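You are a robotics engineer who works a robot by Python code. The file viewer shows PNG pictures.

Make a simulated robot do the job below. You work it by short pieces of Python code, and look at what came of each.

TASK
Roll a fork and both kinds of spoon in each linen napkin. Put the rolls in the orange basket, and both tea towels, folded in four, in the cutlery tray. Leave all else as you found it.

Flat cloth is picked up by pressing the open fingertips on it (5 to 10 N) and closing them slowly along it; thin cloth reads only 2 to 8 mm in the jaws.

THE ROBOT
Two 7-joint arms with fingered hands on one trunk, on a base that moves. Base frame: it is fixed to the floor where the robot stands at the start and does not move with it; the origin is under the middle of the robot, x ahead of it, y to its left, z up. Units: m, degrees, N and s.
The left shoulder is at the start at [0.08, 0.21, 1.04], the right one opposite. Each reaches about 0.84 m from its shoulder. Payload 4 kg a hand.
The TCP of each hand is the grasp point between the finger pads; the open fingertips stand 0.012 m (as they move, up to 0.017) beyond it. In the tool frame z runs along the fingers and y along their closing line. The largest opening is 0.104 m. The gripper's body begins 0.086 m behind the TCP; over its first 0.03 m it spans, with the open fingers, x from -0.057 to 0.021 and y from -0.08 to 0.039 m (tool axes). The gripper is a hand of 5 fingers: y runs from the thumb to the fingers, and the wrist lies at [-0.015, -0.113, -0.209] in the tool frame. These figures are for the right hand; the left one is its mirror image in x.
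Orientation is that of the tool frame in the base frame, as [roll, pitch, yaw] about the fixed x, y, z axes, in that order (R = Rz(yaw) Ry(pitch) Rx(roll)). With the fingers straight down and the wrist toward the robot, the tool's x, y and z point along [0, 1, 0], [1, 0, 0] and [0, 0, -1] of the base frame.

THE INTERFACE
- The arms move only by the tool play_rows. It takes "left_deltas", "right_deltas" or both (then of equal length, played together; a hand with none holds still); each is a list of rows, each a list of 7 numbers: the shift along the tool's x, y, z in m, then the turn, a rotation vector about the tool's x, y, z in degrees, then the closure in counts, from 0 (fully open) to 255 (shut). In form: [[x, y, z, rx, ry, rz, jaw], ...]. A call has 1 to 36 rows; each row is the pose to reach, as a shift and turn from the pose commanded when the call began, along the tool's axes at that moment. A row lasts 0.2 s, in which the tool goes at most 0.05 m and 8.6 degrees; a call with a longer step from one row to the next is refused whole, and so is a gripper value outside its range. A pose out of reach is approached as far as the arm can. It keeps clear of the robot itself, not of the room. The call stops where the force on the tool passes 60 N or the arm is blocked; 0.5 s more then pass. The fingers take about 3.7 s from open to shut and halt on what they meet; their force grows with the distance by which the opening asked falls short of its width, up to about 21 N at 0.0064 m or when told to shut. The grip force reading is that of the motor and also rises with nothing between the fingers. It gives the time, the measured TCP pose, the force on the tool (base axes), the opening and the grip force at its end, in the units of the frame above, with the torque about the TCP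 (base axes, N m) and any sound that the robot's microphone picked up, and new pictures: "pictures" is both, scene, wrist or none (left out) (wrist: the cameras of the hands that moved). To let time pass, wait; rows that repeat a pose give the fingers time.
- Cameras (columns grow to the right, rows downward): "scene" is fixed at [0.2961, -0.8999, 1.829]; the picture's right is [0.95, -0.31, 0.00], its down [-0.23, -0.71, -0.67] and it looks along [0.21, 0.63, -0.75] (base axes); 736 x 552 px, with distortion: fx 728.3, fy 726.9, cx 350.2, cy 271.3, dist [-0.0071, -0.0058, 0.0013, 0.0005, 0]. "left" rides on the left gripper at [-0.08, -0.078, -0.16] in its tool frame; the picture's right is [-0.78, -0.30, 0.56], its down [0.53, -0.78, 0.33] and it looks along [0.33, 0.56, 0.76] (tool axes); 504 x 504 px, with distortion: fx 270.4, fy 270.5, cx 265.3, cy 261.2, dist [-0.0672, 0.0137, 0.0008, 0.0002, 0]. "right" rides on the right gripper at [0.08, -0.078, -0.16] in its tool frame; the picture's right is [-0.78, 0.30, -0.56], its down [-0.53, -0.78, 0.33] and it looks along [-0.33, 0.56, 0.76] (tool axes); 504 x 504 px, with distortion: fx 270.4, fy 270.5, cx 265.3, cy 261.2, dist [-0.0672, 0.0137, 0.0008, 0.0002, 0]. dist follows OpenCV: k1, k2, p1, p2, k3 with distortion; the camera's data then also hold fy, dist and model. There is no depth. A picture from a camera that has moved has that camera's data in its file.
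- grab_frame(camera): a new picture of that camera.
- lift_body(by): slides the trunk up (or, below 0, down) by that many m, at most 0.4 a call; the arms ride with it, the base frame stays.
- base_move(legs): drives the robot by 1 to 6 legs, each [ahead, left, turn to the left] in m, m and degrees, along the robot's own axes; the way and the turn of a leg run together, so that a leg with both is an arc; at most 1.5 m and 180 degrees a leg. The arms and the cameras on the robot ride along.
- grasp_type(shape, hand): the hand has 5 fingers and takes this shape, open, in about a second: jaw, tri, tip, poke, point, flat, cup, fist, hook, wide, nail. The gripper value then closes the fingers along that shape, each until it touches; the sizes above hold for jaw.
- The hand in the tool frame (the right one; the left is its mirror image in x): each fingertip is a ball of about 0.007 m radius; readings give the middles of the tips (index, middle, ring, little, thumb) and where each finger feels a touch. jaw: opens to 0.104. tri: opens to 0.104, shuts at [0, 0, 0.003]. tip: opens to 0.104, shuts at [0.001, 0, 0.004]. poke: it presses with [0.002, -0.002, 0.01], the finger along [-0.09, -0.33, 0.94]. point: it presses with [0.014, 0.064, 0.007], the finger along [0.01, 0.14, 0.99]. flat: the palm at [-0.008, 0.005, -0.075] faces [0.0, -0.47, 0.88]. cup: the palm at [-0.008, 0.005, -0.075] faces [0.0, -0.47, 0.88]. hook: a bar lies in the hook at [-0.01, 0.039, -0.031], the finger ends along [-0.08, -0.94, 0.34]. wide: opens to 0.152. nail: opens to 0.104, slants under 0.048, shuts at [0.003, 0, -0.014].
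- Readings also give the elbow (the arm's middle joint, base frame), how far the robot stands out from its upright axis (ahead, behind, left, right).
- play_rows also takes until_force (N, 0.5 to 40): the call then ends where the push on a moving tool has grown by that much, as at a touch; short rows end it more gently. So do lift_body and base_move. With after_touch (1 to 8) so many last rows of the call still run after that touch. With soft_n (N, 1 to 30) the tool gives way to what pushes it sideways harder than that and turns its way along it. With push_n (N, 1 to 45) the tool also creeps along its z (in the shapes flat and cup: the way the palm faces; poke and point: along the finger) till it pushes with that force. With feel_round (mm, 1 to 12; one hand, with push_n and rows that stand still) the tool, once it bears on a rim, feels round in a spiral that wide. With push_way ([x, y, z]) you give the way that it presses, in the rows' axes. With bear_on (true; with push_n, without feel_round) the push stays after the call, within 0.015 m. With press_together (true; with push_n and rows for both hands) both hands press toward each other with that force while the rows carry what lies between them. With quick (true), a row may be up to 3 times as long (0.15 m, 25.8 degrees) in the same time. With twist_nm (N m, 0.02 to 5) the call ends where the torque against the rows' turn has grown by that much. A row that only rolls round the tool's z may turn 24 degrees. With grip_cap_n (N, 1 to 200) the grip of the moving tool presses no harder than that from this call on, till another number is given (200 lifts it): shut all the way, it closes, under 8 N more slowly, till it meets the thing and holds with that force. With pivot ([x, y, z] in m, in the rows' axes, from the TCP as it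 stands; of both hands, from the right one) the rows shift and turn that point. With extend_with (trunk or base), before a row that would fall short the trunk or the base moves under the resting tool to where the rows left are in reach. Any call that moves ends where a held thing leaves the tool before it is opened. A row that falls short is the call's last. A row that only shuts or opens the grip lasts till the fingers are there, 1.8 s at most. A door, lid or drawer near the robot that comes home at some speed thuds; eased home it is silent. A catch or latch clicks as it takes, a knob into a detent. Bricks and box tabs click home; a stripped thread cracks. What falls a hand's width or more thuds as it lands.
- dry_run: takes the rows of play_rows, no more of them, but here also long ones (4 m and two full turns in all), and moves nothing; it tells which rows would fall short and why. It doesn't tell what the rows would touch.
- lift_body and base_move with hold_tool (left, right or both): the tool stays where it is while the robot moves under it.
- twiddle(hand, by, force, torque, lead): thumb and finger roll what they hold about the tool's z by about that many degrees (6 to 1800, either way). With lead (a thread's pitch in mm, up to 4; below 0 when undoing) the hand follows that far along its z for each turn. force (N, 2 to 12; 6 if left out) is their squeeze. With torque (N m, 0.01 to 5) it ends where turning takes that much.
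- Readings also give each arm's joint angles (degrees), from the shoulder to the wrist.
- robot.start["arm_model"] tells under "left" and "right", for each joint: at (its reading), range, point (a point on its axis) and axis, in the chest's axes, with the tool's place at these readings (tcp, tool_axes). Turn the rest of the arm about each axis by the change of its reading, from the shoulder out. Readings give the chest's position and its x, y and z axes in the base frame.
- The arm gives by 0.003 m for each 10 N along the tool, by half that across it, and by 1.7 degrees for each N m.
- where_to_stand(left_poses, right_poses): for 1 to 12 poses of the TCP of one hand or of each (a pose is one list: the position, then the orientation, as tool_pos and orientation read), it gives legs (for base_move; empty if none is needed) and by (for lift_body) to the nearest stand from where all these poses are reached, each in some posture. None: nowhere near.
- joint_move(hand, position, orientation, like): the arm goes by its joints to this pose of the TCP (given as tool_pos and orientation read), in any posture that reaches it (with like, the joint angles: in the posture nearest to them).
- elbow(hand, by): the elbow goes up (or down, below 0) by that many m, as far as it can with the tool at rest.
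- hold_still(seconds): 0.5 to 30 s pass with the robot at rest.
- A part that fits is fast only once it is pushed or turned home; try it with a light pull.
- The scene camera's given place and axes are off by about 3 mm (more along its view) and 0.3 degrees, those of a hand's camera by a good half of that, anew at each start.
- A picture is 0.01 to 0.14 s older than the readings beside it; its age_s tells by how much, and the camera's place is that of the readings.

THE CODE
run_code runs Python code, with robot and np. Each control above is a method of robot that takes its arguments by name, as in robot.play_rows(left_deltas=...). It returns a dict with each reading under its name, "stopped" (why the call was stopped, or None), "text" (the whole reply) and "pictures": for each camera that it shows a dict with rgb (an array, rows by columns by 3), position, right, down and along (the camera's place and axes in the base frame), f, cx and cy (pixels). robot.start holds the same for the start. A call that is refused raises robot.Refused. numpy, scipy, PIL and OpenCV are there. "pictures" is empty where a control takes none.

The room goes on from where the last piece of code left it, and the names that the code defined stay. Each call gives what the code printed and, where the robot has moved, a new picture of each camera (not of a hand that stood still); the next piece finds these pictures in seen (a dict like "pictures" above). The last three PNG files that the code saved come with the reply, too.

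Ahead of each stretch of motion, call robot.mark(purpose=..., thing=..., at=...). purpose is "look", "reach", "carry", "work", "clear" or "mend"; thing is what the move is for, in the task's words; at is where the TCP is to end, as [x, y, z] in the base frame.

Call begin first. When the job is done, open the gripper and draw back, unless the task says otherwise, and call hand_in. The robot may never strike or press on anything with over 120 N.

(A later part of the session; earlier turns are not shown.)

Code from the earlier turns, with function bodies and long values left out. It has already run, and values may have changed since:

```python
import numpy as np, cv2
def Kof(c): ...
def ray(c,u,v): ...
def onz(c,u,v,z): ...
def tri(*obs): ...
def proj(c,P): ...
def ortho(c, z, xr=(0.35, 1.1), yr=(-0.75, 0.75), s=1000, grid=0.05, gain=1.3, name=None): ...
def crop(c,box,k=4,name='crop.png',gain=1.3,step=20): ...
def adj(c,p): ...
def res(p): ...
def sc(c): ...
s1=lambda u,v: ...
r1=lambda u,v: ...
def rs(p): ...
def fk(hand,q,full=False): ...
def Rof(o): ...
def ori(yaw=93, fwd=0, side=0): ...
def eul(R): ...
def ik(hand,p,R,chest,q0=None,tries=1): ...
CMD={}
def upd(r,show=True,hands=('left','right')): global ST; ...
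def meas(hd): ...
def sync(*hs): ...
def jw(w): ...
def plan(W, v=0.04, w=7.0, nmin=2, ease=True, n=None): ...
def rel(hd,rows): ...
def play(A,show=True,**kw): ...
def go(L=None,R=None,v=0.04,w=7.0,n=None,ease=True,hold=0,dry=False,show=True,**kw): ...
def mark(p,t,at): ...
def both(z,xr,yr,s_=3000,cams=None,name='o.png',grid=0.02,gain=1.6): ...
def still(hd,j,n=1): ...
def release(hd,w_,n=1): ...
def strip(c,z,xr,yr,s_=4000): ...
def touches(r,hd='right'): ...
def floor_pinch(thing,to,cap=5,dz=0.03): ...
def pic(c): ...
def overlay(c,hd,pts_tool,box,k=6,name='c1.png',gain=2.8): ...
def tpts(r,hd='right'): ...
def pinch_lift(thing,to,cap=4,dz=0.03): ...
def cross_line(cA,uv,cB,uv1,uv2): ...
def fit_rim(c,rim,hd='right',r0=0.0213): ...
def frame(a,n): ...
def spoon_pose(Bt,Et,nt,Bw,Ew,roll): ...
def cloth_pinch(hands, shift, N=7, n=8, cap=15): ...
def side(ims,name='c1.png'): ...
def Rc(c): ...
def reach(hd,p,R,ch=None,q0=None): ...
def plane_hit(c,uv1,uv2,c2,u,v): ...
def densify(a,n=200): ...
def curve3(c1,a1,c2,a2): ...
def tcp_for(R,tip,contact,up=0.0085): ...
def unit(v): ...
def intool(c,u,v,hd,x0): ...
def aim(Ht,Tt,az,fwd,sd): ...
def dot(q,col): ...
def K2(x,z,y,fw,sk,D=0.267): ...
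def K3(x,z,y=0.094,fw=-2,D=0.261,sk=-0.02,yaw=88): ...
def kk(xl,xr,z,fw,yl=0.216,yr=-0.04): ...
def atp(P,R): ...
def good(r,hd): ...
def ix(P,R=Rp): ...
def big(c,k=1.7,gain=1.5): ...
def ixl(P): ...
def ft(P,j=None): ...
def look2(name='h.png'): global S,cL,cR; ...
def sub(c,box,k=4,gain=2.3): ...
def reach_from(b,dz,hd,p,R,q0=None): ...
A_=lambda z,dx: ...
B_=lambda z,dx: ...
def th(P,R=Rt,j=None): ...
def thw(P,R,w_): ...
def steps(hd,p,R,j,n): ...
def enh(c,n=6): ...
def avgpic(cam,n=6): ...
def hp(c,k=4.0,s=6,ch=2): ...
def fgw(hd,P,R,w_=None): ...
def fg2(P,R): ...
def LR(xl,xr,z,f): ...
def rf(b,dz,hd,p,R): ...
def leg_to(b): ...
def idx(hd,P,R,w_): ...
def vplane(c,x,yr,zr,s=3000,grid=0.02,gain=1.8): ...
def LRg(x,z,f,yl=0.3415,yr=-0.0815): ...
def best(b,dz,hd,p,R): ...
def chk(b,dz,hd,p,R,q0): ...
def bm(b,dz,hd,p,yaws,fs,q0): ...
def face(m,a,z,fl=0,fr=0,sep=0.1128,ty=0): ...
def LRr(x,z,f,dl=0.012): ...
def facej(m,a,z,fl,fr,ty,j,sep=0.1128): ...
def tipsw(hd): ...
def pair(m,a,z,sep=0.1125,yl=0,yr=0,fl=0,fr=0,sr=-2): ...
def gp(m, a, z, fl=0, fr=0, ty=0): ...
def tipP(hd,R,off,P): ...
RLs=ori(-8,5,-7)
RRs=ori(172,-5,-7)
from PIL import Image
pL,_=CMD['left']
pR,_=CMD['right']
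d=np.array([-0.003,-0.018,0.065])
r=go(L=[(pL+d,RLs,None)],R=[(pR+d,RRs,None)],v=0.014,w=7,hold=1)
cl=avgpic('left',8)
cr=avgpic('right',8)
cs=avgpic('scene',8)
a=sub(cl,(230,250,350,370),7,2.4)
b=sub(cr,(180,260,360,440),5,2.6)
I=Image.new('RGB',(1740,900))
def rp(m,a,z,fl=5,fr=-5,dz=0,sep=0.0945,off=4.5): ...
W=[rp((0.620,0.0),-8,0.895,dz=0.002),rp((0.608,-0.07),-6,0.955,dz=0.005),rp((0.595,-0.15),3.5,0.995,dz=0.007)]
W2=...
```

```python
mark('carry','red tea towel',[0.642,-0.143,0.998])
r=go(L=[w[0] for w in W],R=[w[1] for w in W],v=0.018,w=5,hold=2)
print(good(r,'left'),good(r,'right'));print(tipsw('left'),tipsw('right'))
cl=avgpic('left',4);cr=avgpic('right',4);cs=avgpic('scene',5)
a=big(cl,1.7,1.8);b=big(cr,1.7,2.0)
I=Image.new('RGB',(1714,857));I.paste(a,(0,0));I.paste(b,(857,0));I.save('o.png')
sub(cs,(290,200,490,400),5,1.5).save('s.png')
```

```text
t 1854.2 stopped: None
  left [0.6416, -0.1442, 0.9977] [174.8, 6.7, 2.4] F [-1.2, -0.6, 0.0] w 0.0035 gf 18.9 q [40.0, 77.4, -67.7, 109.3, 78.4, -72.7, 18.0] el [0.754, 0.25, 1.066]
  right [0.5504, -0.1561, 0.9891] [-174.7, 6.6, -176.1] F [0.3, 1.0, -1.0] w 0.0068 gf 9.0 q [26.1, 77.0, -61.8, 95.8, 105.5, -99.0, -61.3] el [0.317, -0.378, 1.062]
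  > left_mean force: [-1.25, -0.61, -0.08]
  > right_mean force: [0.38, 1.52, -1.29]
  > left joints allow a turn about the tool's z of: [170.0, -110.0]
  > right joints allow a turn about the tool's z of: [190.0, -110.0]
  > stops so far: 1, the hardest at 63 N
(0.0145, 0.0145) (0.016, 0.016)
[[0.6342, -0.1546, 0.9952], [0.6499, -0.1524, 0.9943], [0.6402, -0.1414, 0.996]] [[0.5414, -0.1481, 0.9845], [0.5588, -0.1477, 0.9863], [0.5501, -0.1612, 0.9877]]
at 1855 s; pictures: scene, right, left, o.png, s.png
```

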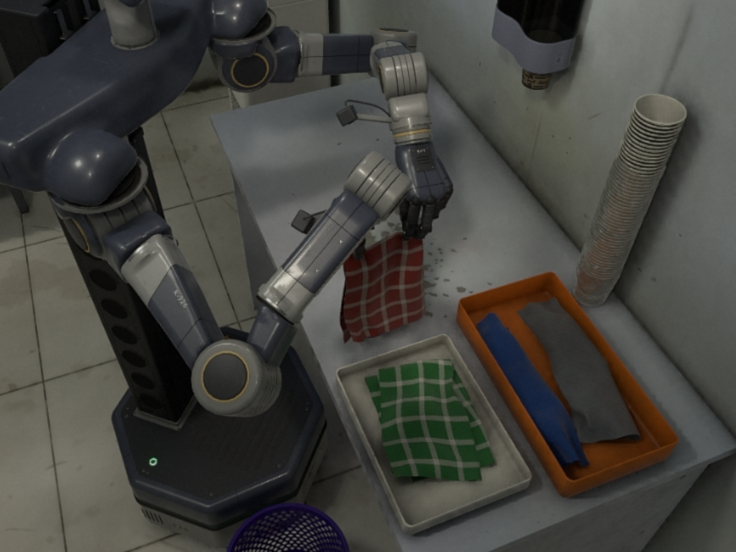

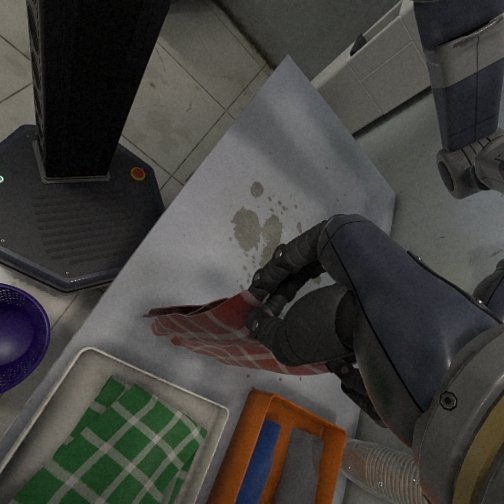

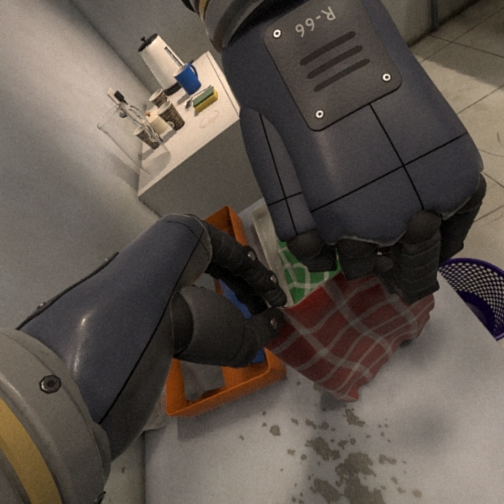

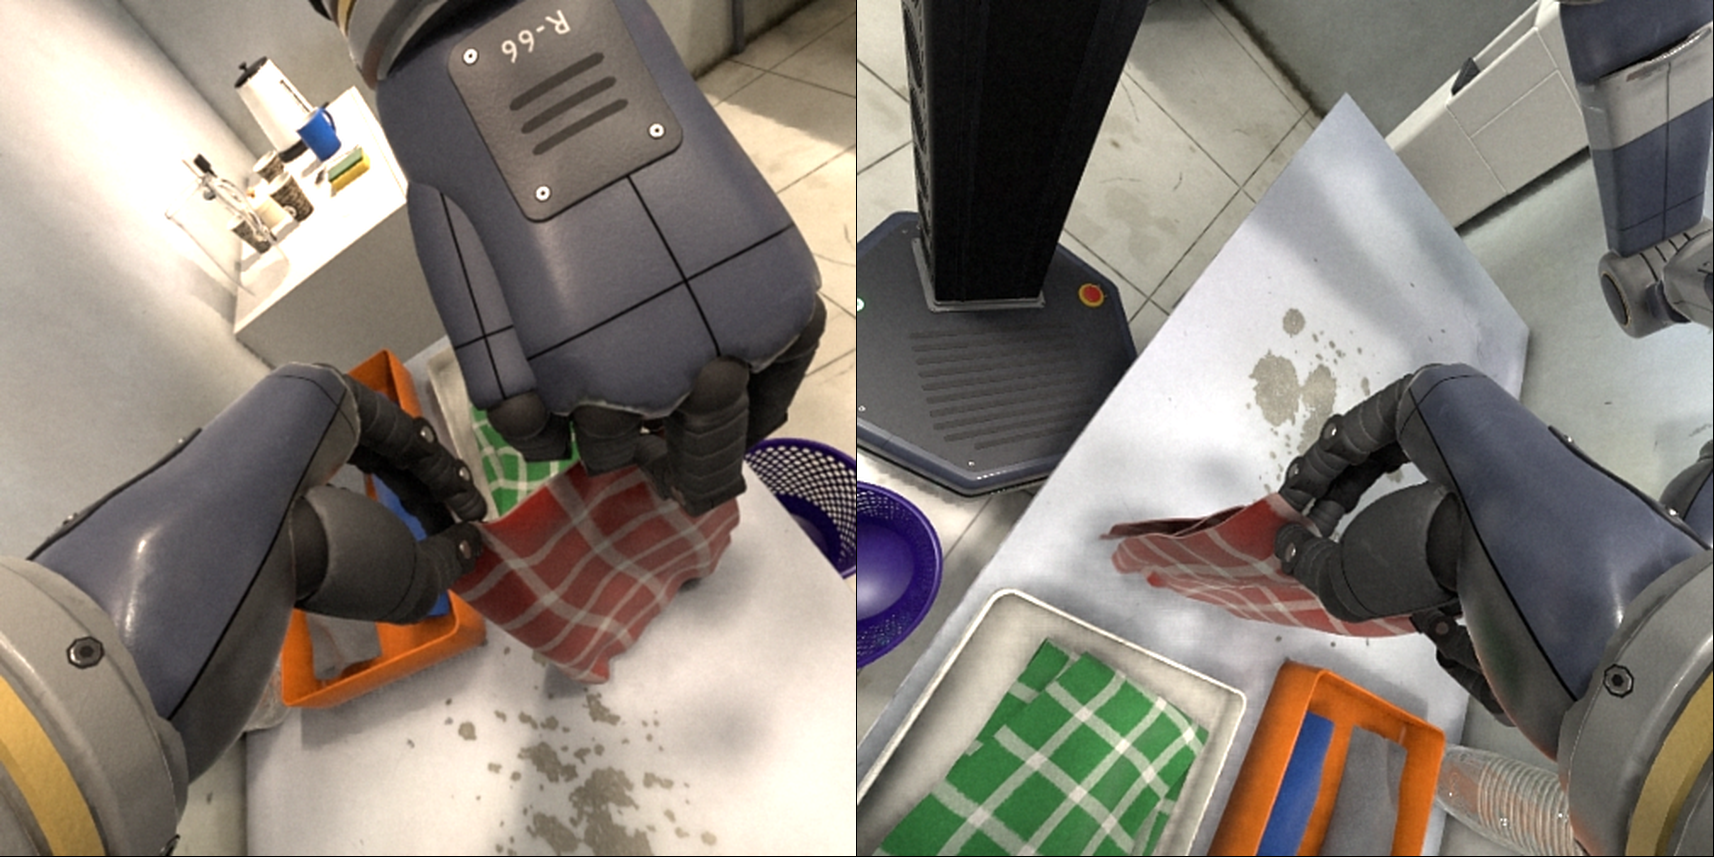

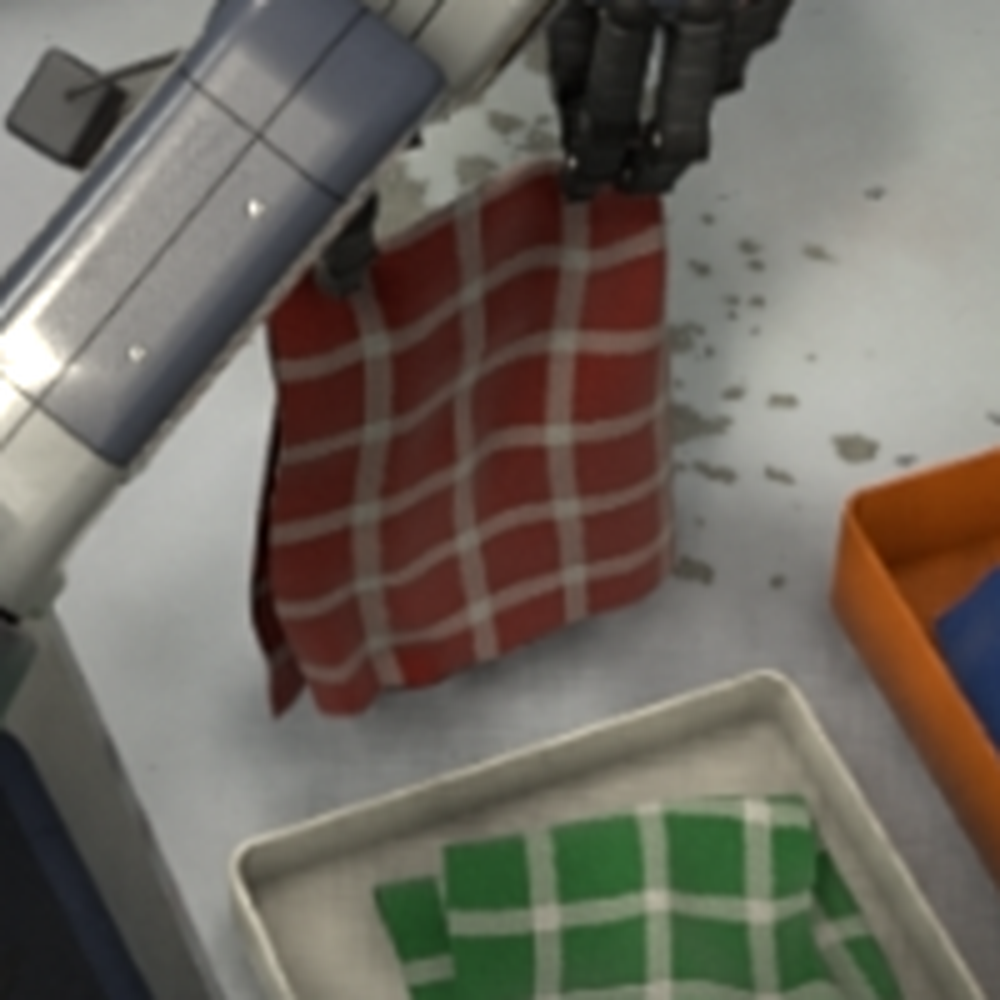

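```python
print('far',tri((cs,423.6,316),(cl,355.9,401.2)))
print('near back',tri((cs,345,343.2),(cr,144,316.5)))
print('near front',tri((cs,355,342.8),(cr,153.5,335)))
print('front2',tri((cs,368,337.5),(cr,172,342)))
a=sub(cr,(130,285,230,365),9,2.6);b=sub(cs,(330,290,430,360),9,1.8)
I=Image.new('RGB',(1800,720));I.paste(a,(0,0));I.paste(b,(900,0));I.save('o.png')
sub(cl,(320,280,450,410),7,2.3).save('s.png')
```

```text
far (array([ 0.6821, -0.1117,  0.7102]), [0.0182, 0.0182])
near back (array([ 0.5258, -0.1642,  0.7644]), [0.0015, 0.0015])
near front (array([ 0.5424, -0.18  ,  0.7818]), [0.0047, 0.0047])
front2 (array([ 0.5679, -0.176 ,  0.7823]), [0.0048, 0.0048])
at 1855 s; pictures: o.png, s.png
```

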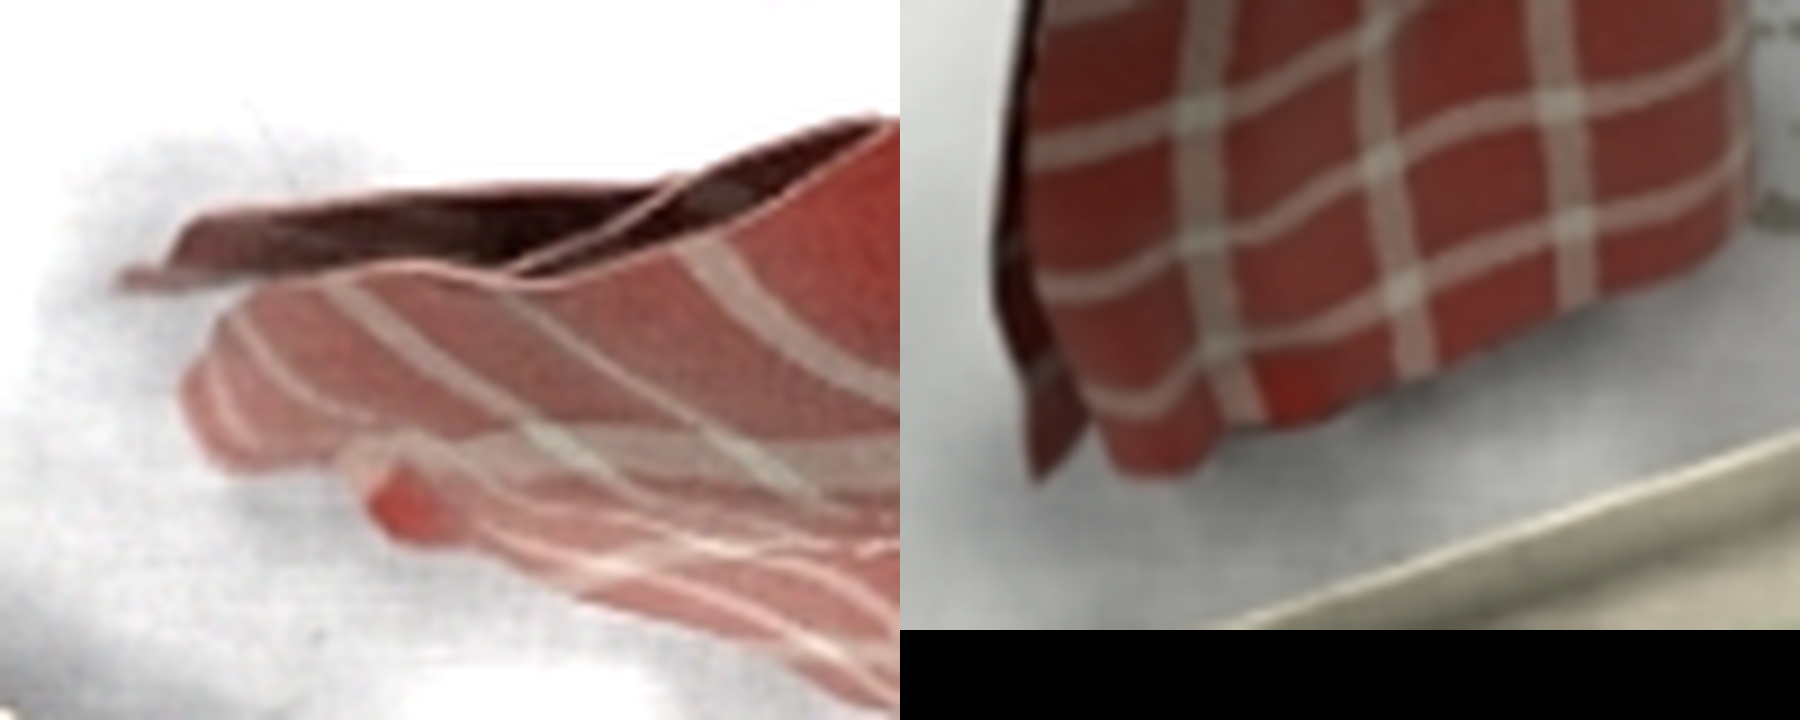

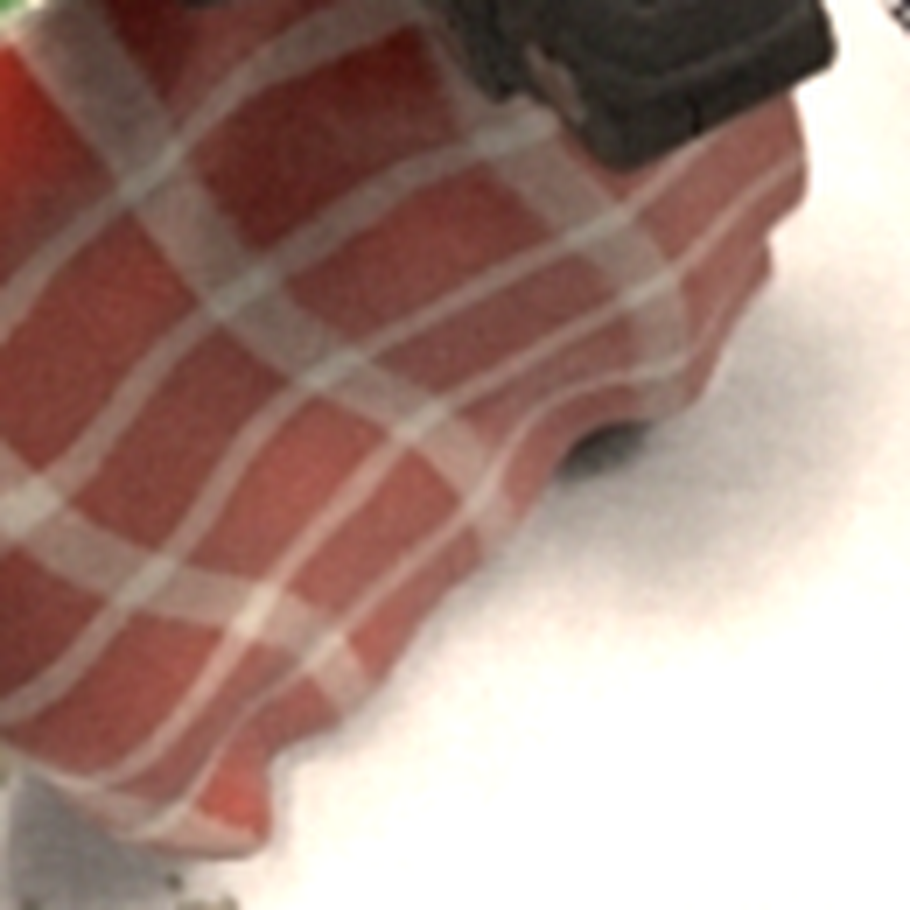

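```python
W=[rp((0.592,-0.20),3.5,0.996,dz=0.006),rp((0.593,-0.25),3.5,0.992,6,dz=0.006),rp((0.595,-0.30),3.5,0.967,7,dz=0.005)]
W2=W+[rp((0.600,-0.39),3.5,0.88,9,-5,dz=0.003),rp((0.606,-0.465),3.5,0.795,13,-5)]
_=go(L=[w[0] for w in W2],R=[w[1] for w in W2],v=0.02,dry=True)
mark('carry','red tea towel',[0.642,-0.293,0.97])
r=go(L=[w[0] for w in W],R=[w[1] for w in W],v=0.014,w=5,hold=2)
print(good(r,'left'),good(r,'right'))
cl=avgpic('left',4);cr=avgpic('right',4);cs=avgpic('scene',5)
a=sub(cl,(220,220,500,500),3,2.0);b=sub(cr,(80,170,360,450),3,2.3)
I=Image.new('RGB',(1680,840));I.paste(a,(0,0));I.paste(b,(840,0));I.save('o.png')
sub(cs,(320,260,520,460),5,1.5).save('s.png')
```

```text
22 rows; every row is in reach
left fingertips at the last pose, as now bent (base frame): [[0.644, -0.469, 0.794], [0.66, -0.467, 0.793], [0.684, -0.438, 0.854], [0.696, -0.436, 0.857], [0.651, -0.456, 0.794]]
right fingertips at the last pose, as now bent (base frame): [[0.55, -0.464, 0.789], [0.567, -0.463, 0.791], [0.576, -0.469, 0.862], [0.587, -0.468, 0.867], [0.558, -0.477, 0.793]]
t 1859.0 stopped: None
  left [0.6413, -0.2935, 0.9698] [172.9, 6.8, 2.4] F [-1.5, 0.7, 1.6] w 0.0035 gf 19.2 q [15.7, 78.7, -71.6, 82.1, 70.9, -61.7, 16.0] el [0.742, 0.128, 1.073]
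  right [0.5499, -0.3058, 0.9628] [-174.8, 6.6, -176.0] F [-1.8, -0.1, -2.3] w 0.0068 gf 8.8 q [37.8, 81.0, -68.5, 76.5, 108.8, -103.7, -89.7] el [0.26, -0.4, 1.084]
  > left_mean force: [-1.69, 1.11, 1.45]
  > right_mean force: [-1.33, 0.83, -2.4]
  > left joints allow a turn about the tool's z of: [90.0, -120.0]
  > right joints allow a turn about the tool's z of: [240.0, -90.0]
  > stops so far: 1, the hardest at 63 N
(0.0145, 0.0145) (0.016, 0.016)
at 1859 s; pictures: scene, right, left, o.png, s.png
```

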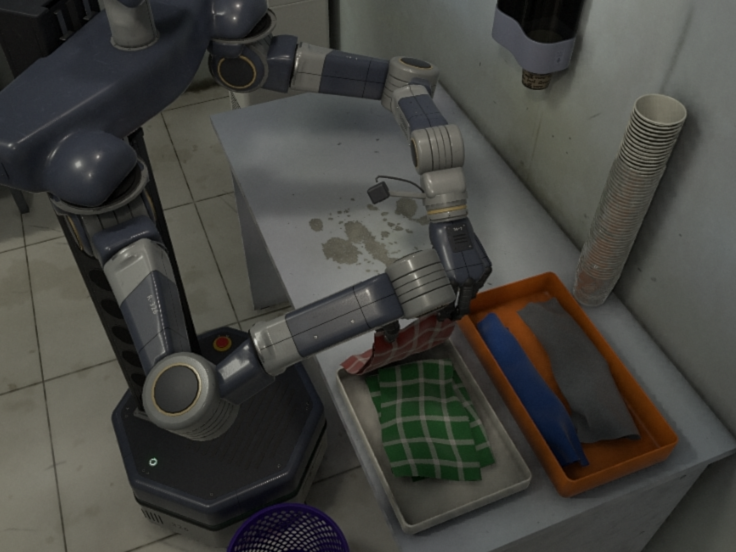

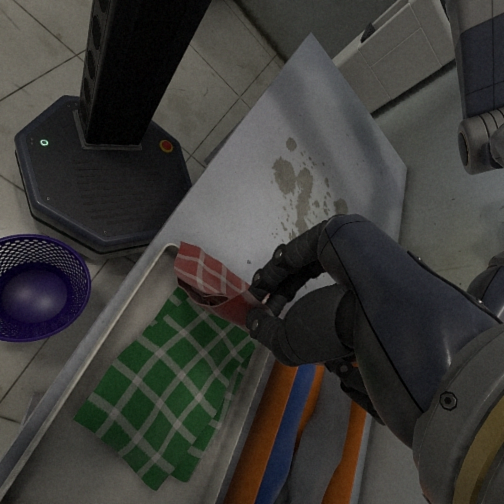

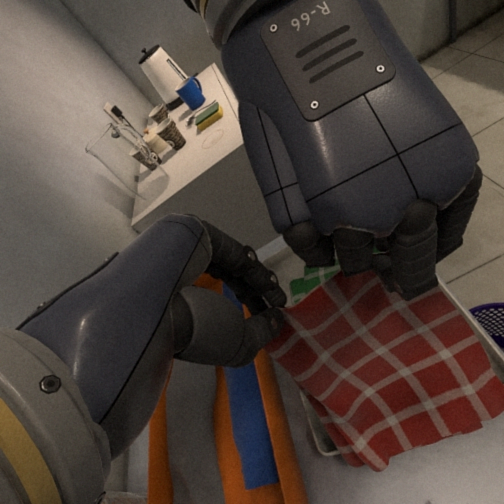

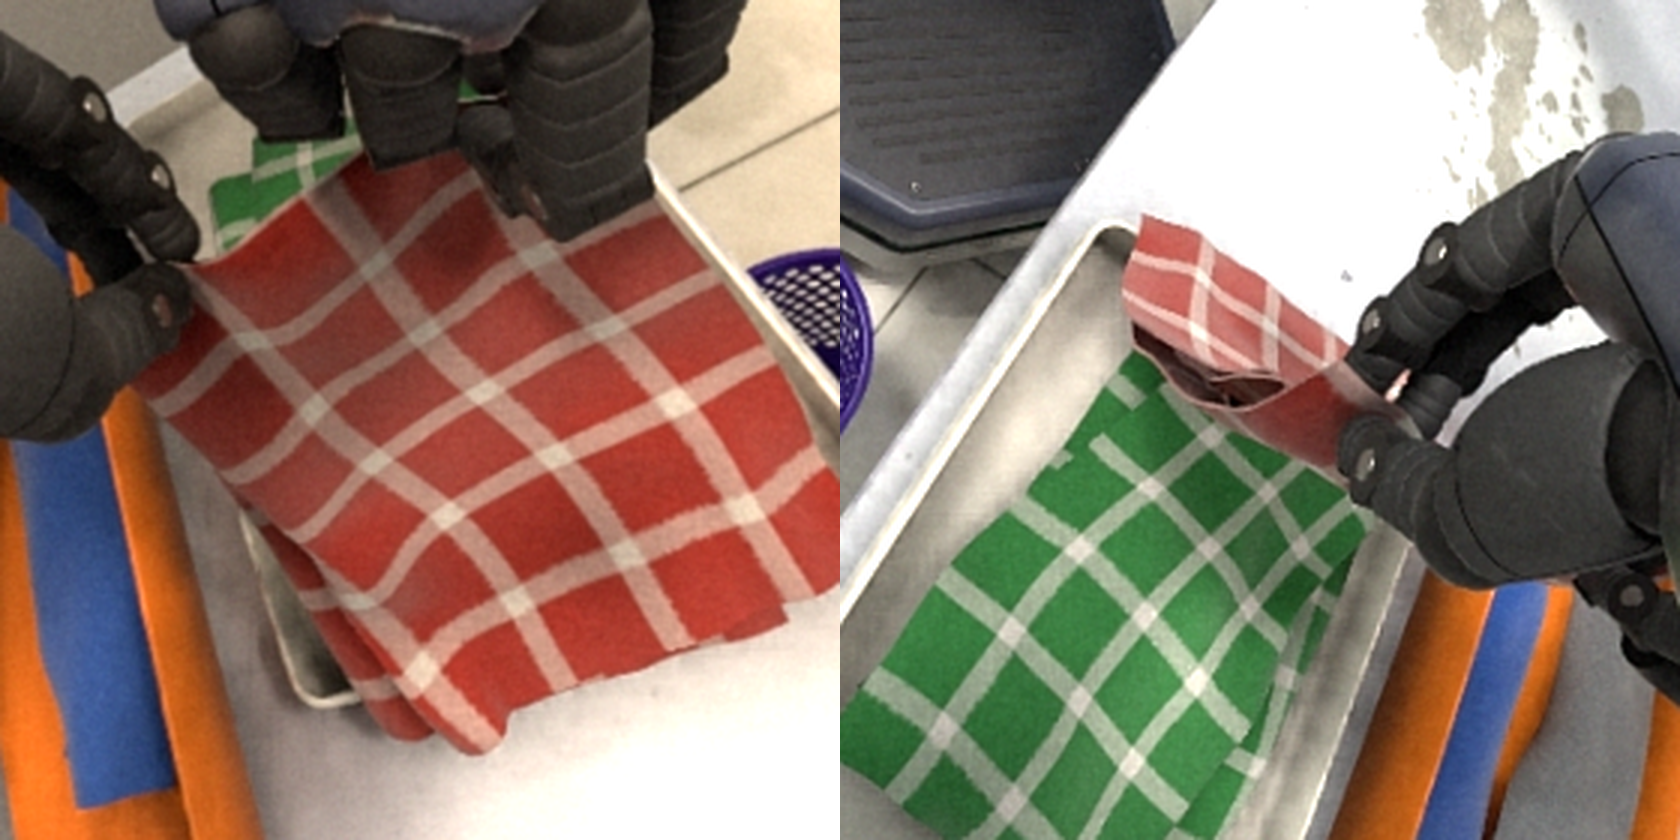

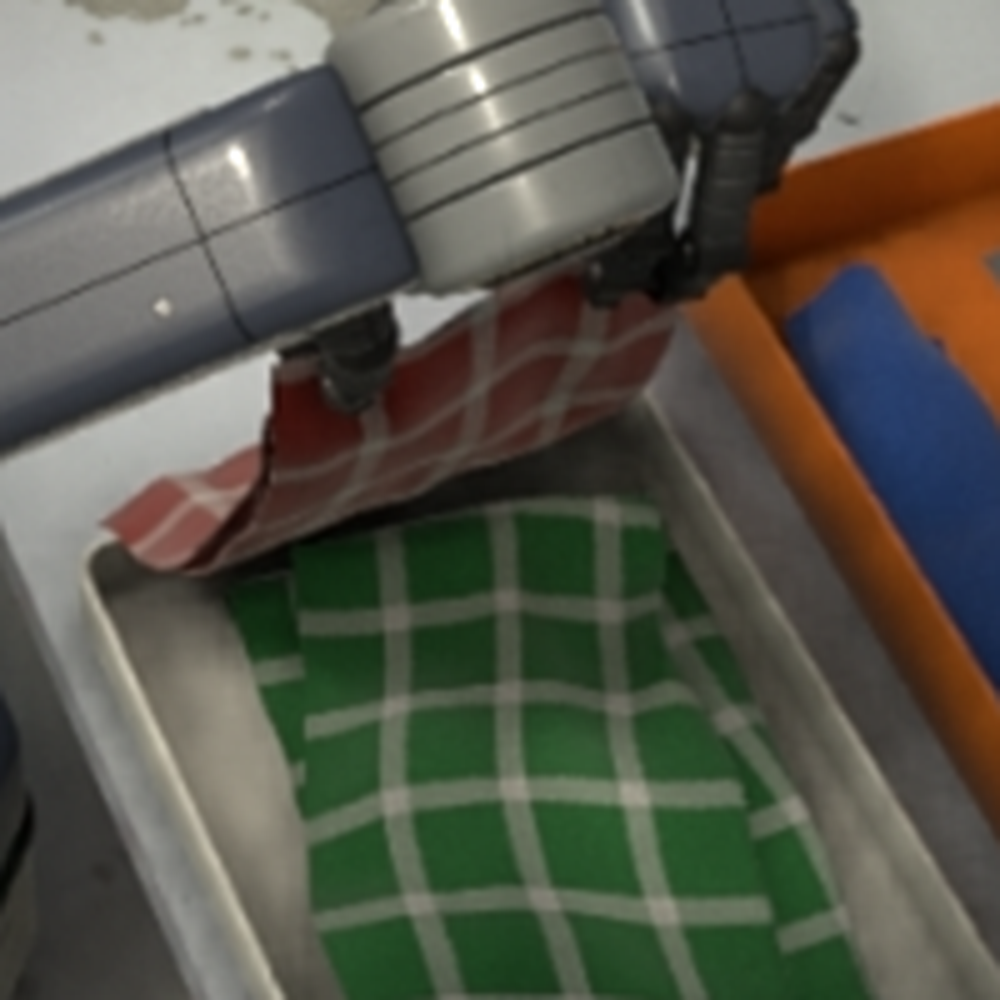

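```python
W=[rp((0.598,-0.355),3.5,0.94,8,dz=0.004)]
mark('carry','red tea towel',[0.645,-0.348,0.942])
r=go(L=[w[0] for w in W],R=[w[1] for w in W],v=0.012,w=5,hold=2)
print(good(r,'left'),good(r,'right'))
cl=avgpic('left',4);cr=avgpic('right',4);cs=avgpic('scene',5)
a=sub(cl,(224,224,504,504),3,2.0);b=sub(cr,(80,130,360,410),3,2.3)
I=Image.new('RGB',(1680,840));I.paste(a,(0,0));I.paste(b,(840,0));I.save('o.png')
sub(cs,(320,280,520,480),5,1.5).save('s.png')
```

```text
t 1861.1 stopped: None
  left [0.6436, -0.3482, 0.9423] [172.0, 6.7, 2.2] F [-1.8, 0.6, 0.9] w 0.0035 gf 19.0 q [6.9, 77.8, -72.7, 68.7, 70.5, -55.7, 11.4] el [0.724, 0.087, 1.068]
  right [0.5515, -0.3616, 0.9356] [-174.8, 6.6, -176.0] F [0.2, 1.8, -0.8] w 0.0068 gf 9.2 q [37.7, 80.0, -69.5, 65.4, 105.2, -105.8, -101.5] el [0.26, -0.399, 1.078]
  > left_mean force: [-1.71, 0.62, 0.93]
  > right_mean force: [0.18, 1.57, -0.83]
  > left joints allow a turn about the tool's z of: [70.0, -120.0]
  > right joints allow a turn about the tool's z of: [250.0, -80.0]
  > stops so far: 1, the hardest at 63 N
(0.0145, 0.0145) (0.016, 0.016)
at 1861 s; pictures: scene, right, left, o.png, s.png
```

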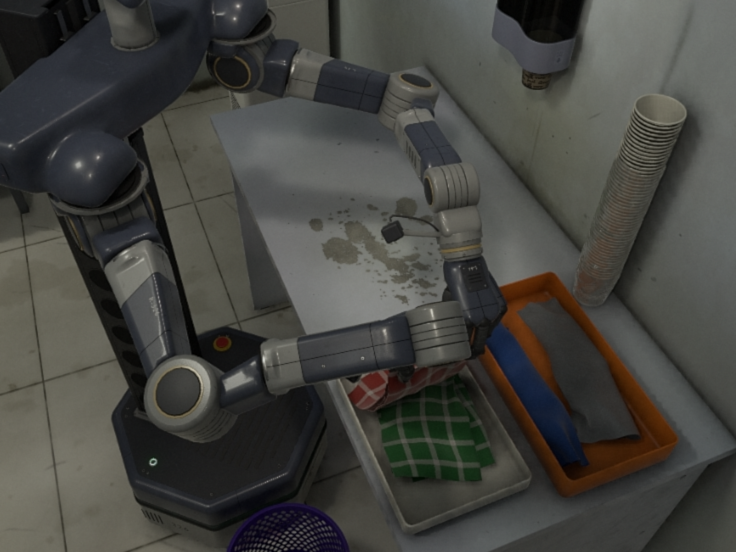

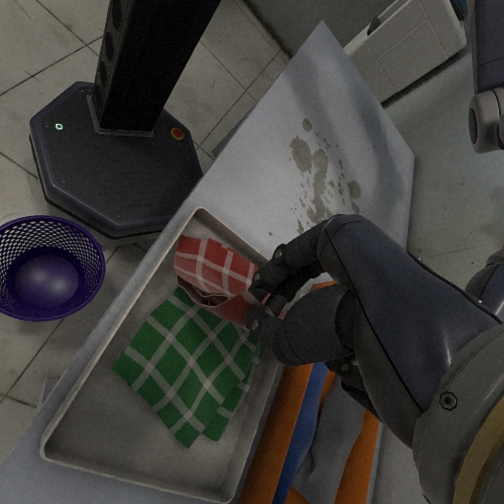

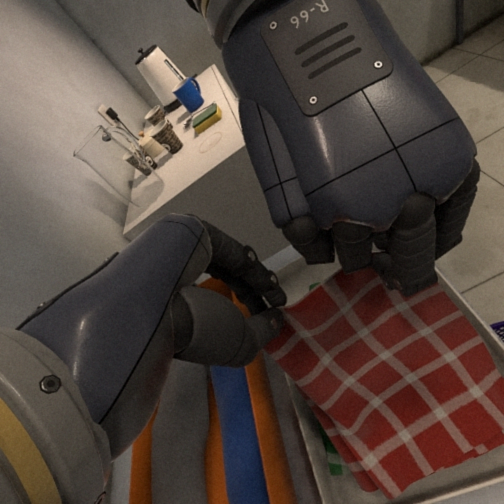

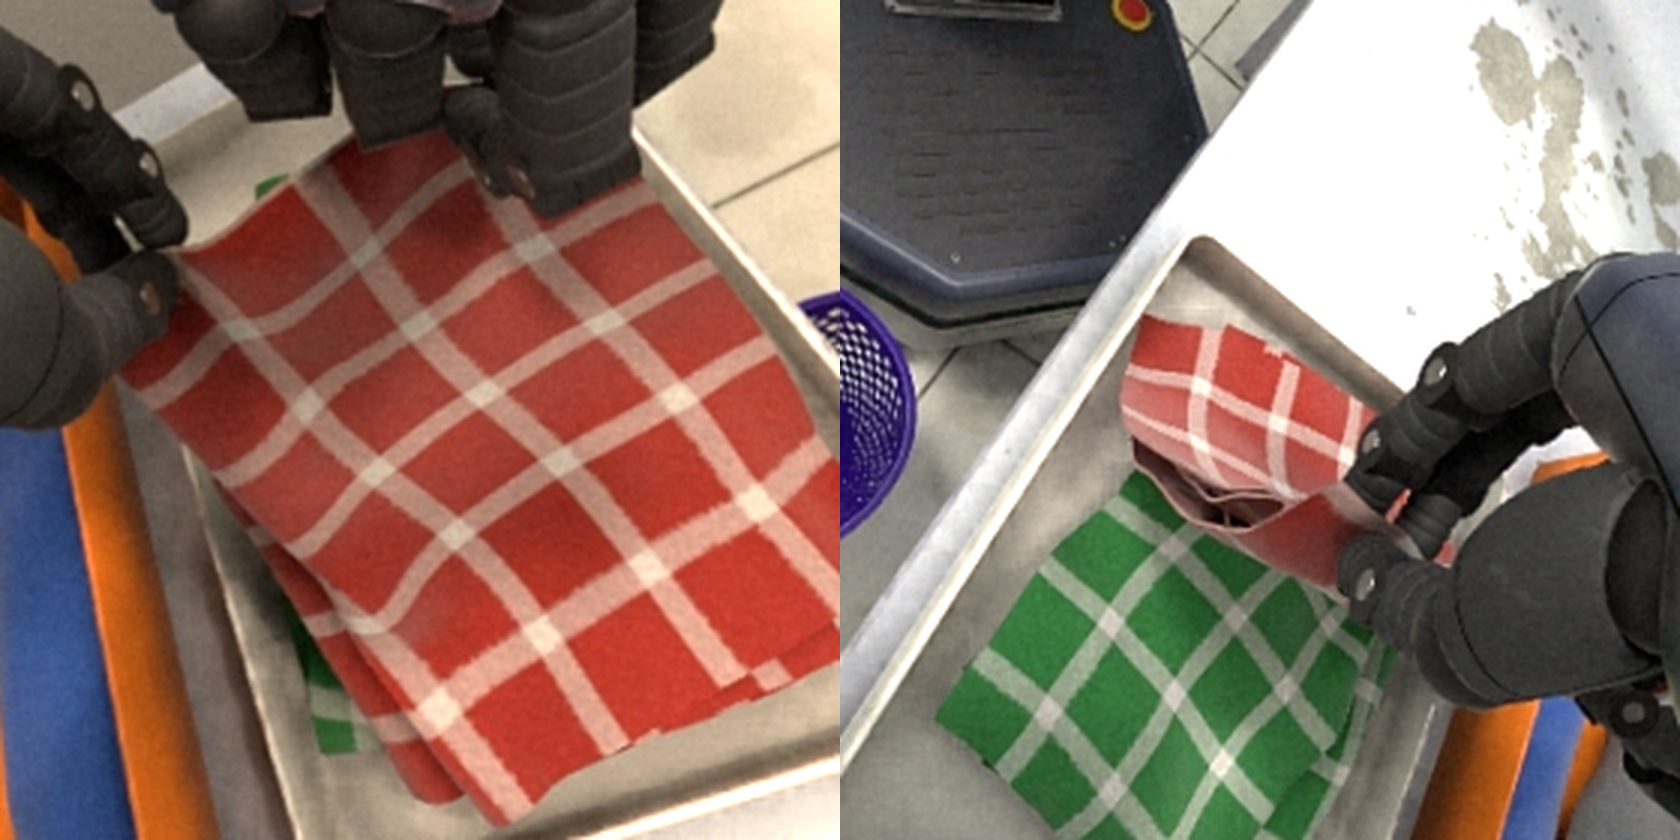

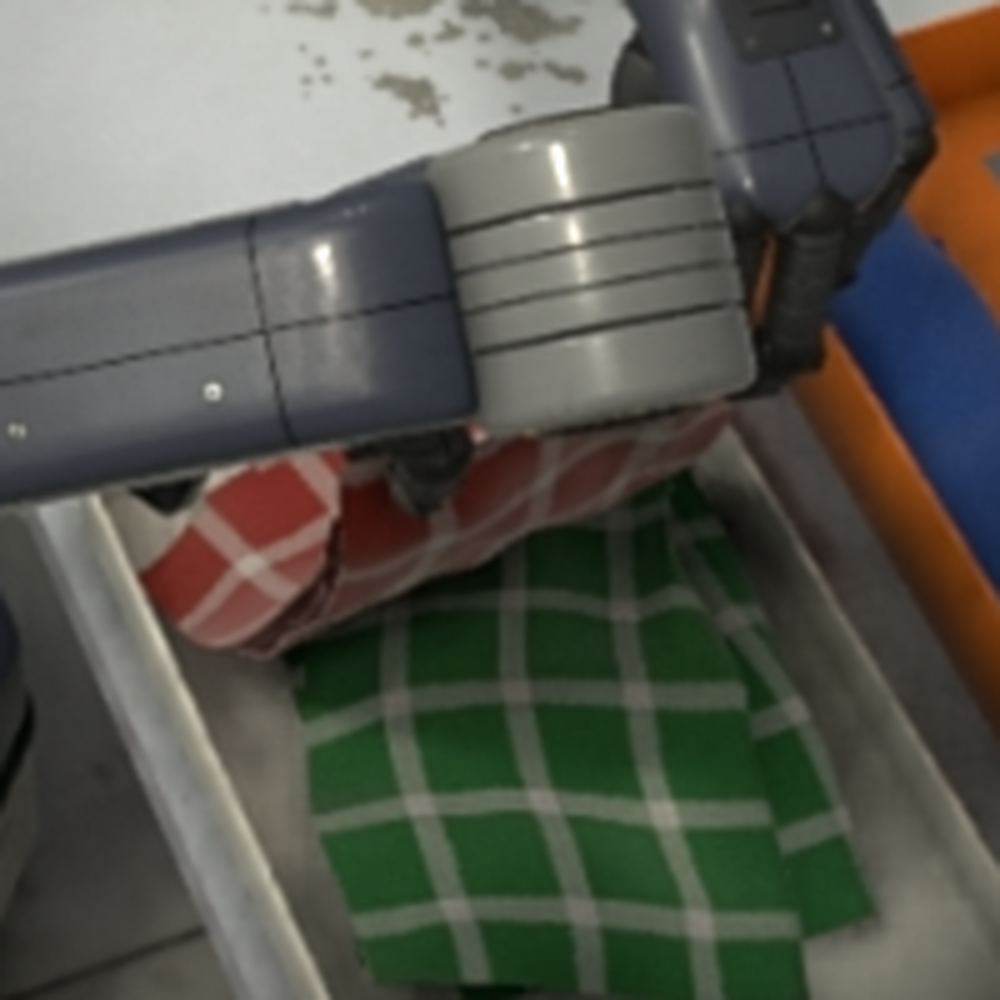

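```python
both(0.77,(0.47,0.73),(-0.54,-0.19),2500,[cl,cr],'o.png',gain=2.0)
```

```text
at 1861 s; pictures: o.png
```

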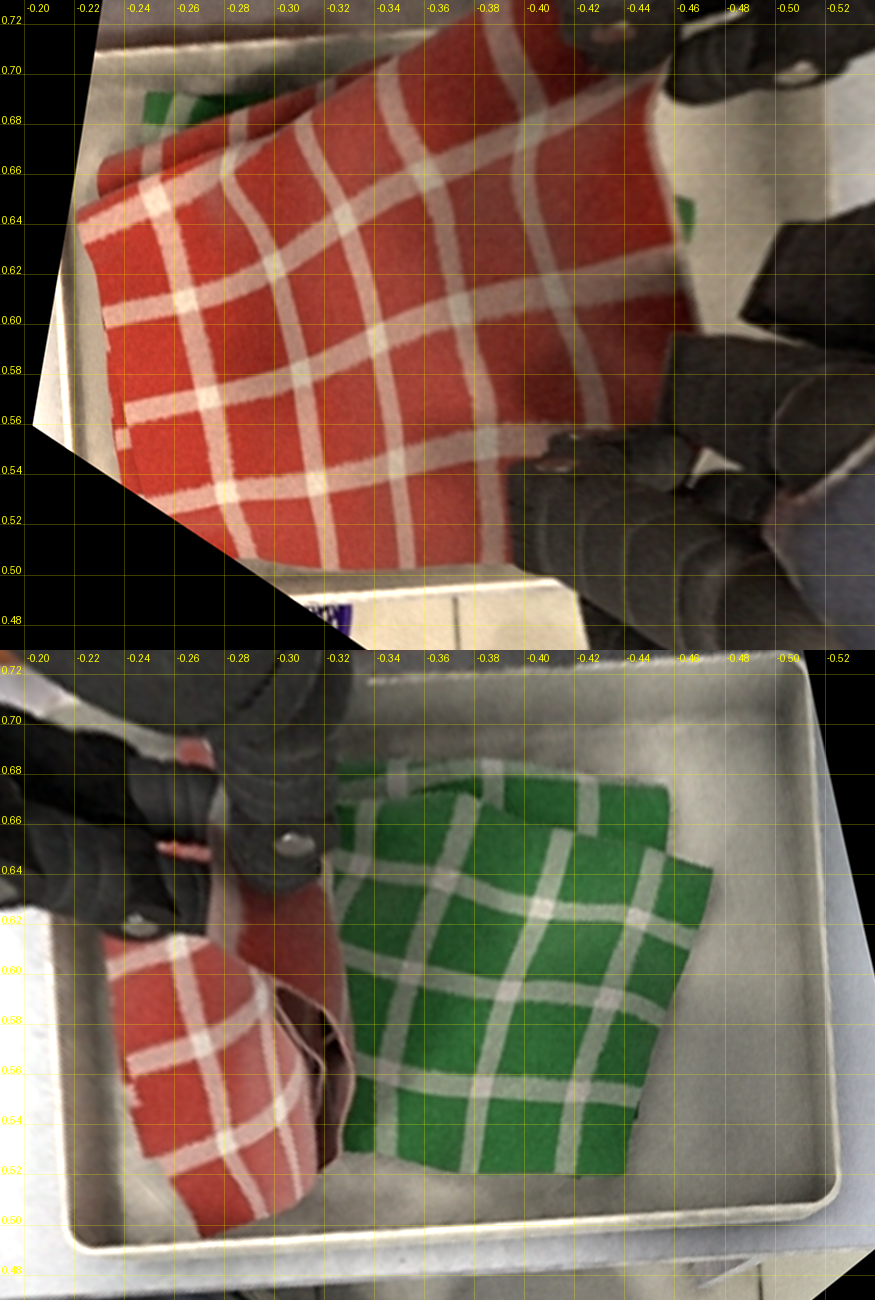

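```python
W=[rp((0.603,-0.395),4,0.885,9,dz=0.002),rp((0.607,-0.428),4.5,0.83,10,dz=0.0)]
_=go(L=[w[0] for w in W],R=[w[1] for w in W],v=0.02,dry=True)
mark('carry','red tea towel',[0.654,-0.42,0.83])
r=go(L=[w[0] for w in W],R=[w[1] for w in W],v=0.014,w=5,hold=1)
print(good(r,'left'),good(r,'right'))
cl=avgpic('left',4);cr=avgpic('right',4);cs=avgpic('scene',5)
both(0.775,(0.47,0.73),(-0.54,-0.19),2500,[cl,cr],'o.png',gain=2.0)
sub(cs,(320,310,540,530),5,1.5).save('s.png')
```

```text
9 rows; every row is in reach
left fingertips at the last pose, as now bent (base frame): [[0.645, -0.431, 0.829], [0.661, -0.429, 0.828], [0.684, -0.403, 0.89], [0.697, -0.4, 0.893], [0.652, -0.418, 0.829]]
right fingertips at the last pose, as now bent (base frame): [[0.552, -0.427, 0.824], [0.569, -0.427, 0.826], [0.577, -0.432, 0.897], [0.589, -0.432, 0.902], [0.56, -0.441, 0.828]]
t 1863.9 stopped: None
  left [0.6533, -0.4213, 0.8298] [170.0, 6.4, 3.1] F [-1.2, 0.4, 0.4] w 0.0035 gf 18.9 q [-8.6, 69.7, -71.6, 40.6, 72.5, -39.1, -4.1] el [0.67, 0.032, 1.028]
  right [0.5603, -0.4358, 0.8282] [-175.2, 6.6, -175.0] F [0.5, 2.5, -0.7] w 0.0068 gf 8.9 q [30.9, 75.3, -75.7, 38.4, 99.3, -101.3, -126.4] el [0.291, -0.386, 1.057]
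  > left joints allow a turn about the tool's z of: [30.0, -80.0]
  > right joints allow a turn about the tool's z of: [220.0, -50.0]
  > stops so far: 1, the hardest at 63 N
(0.0145, 0.0145) (0.016, 0.016)
at 1864 s; pictures: scene, right, left, o.png, s.png
```

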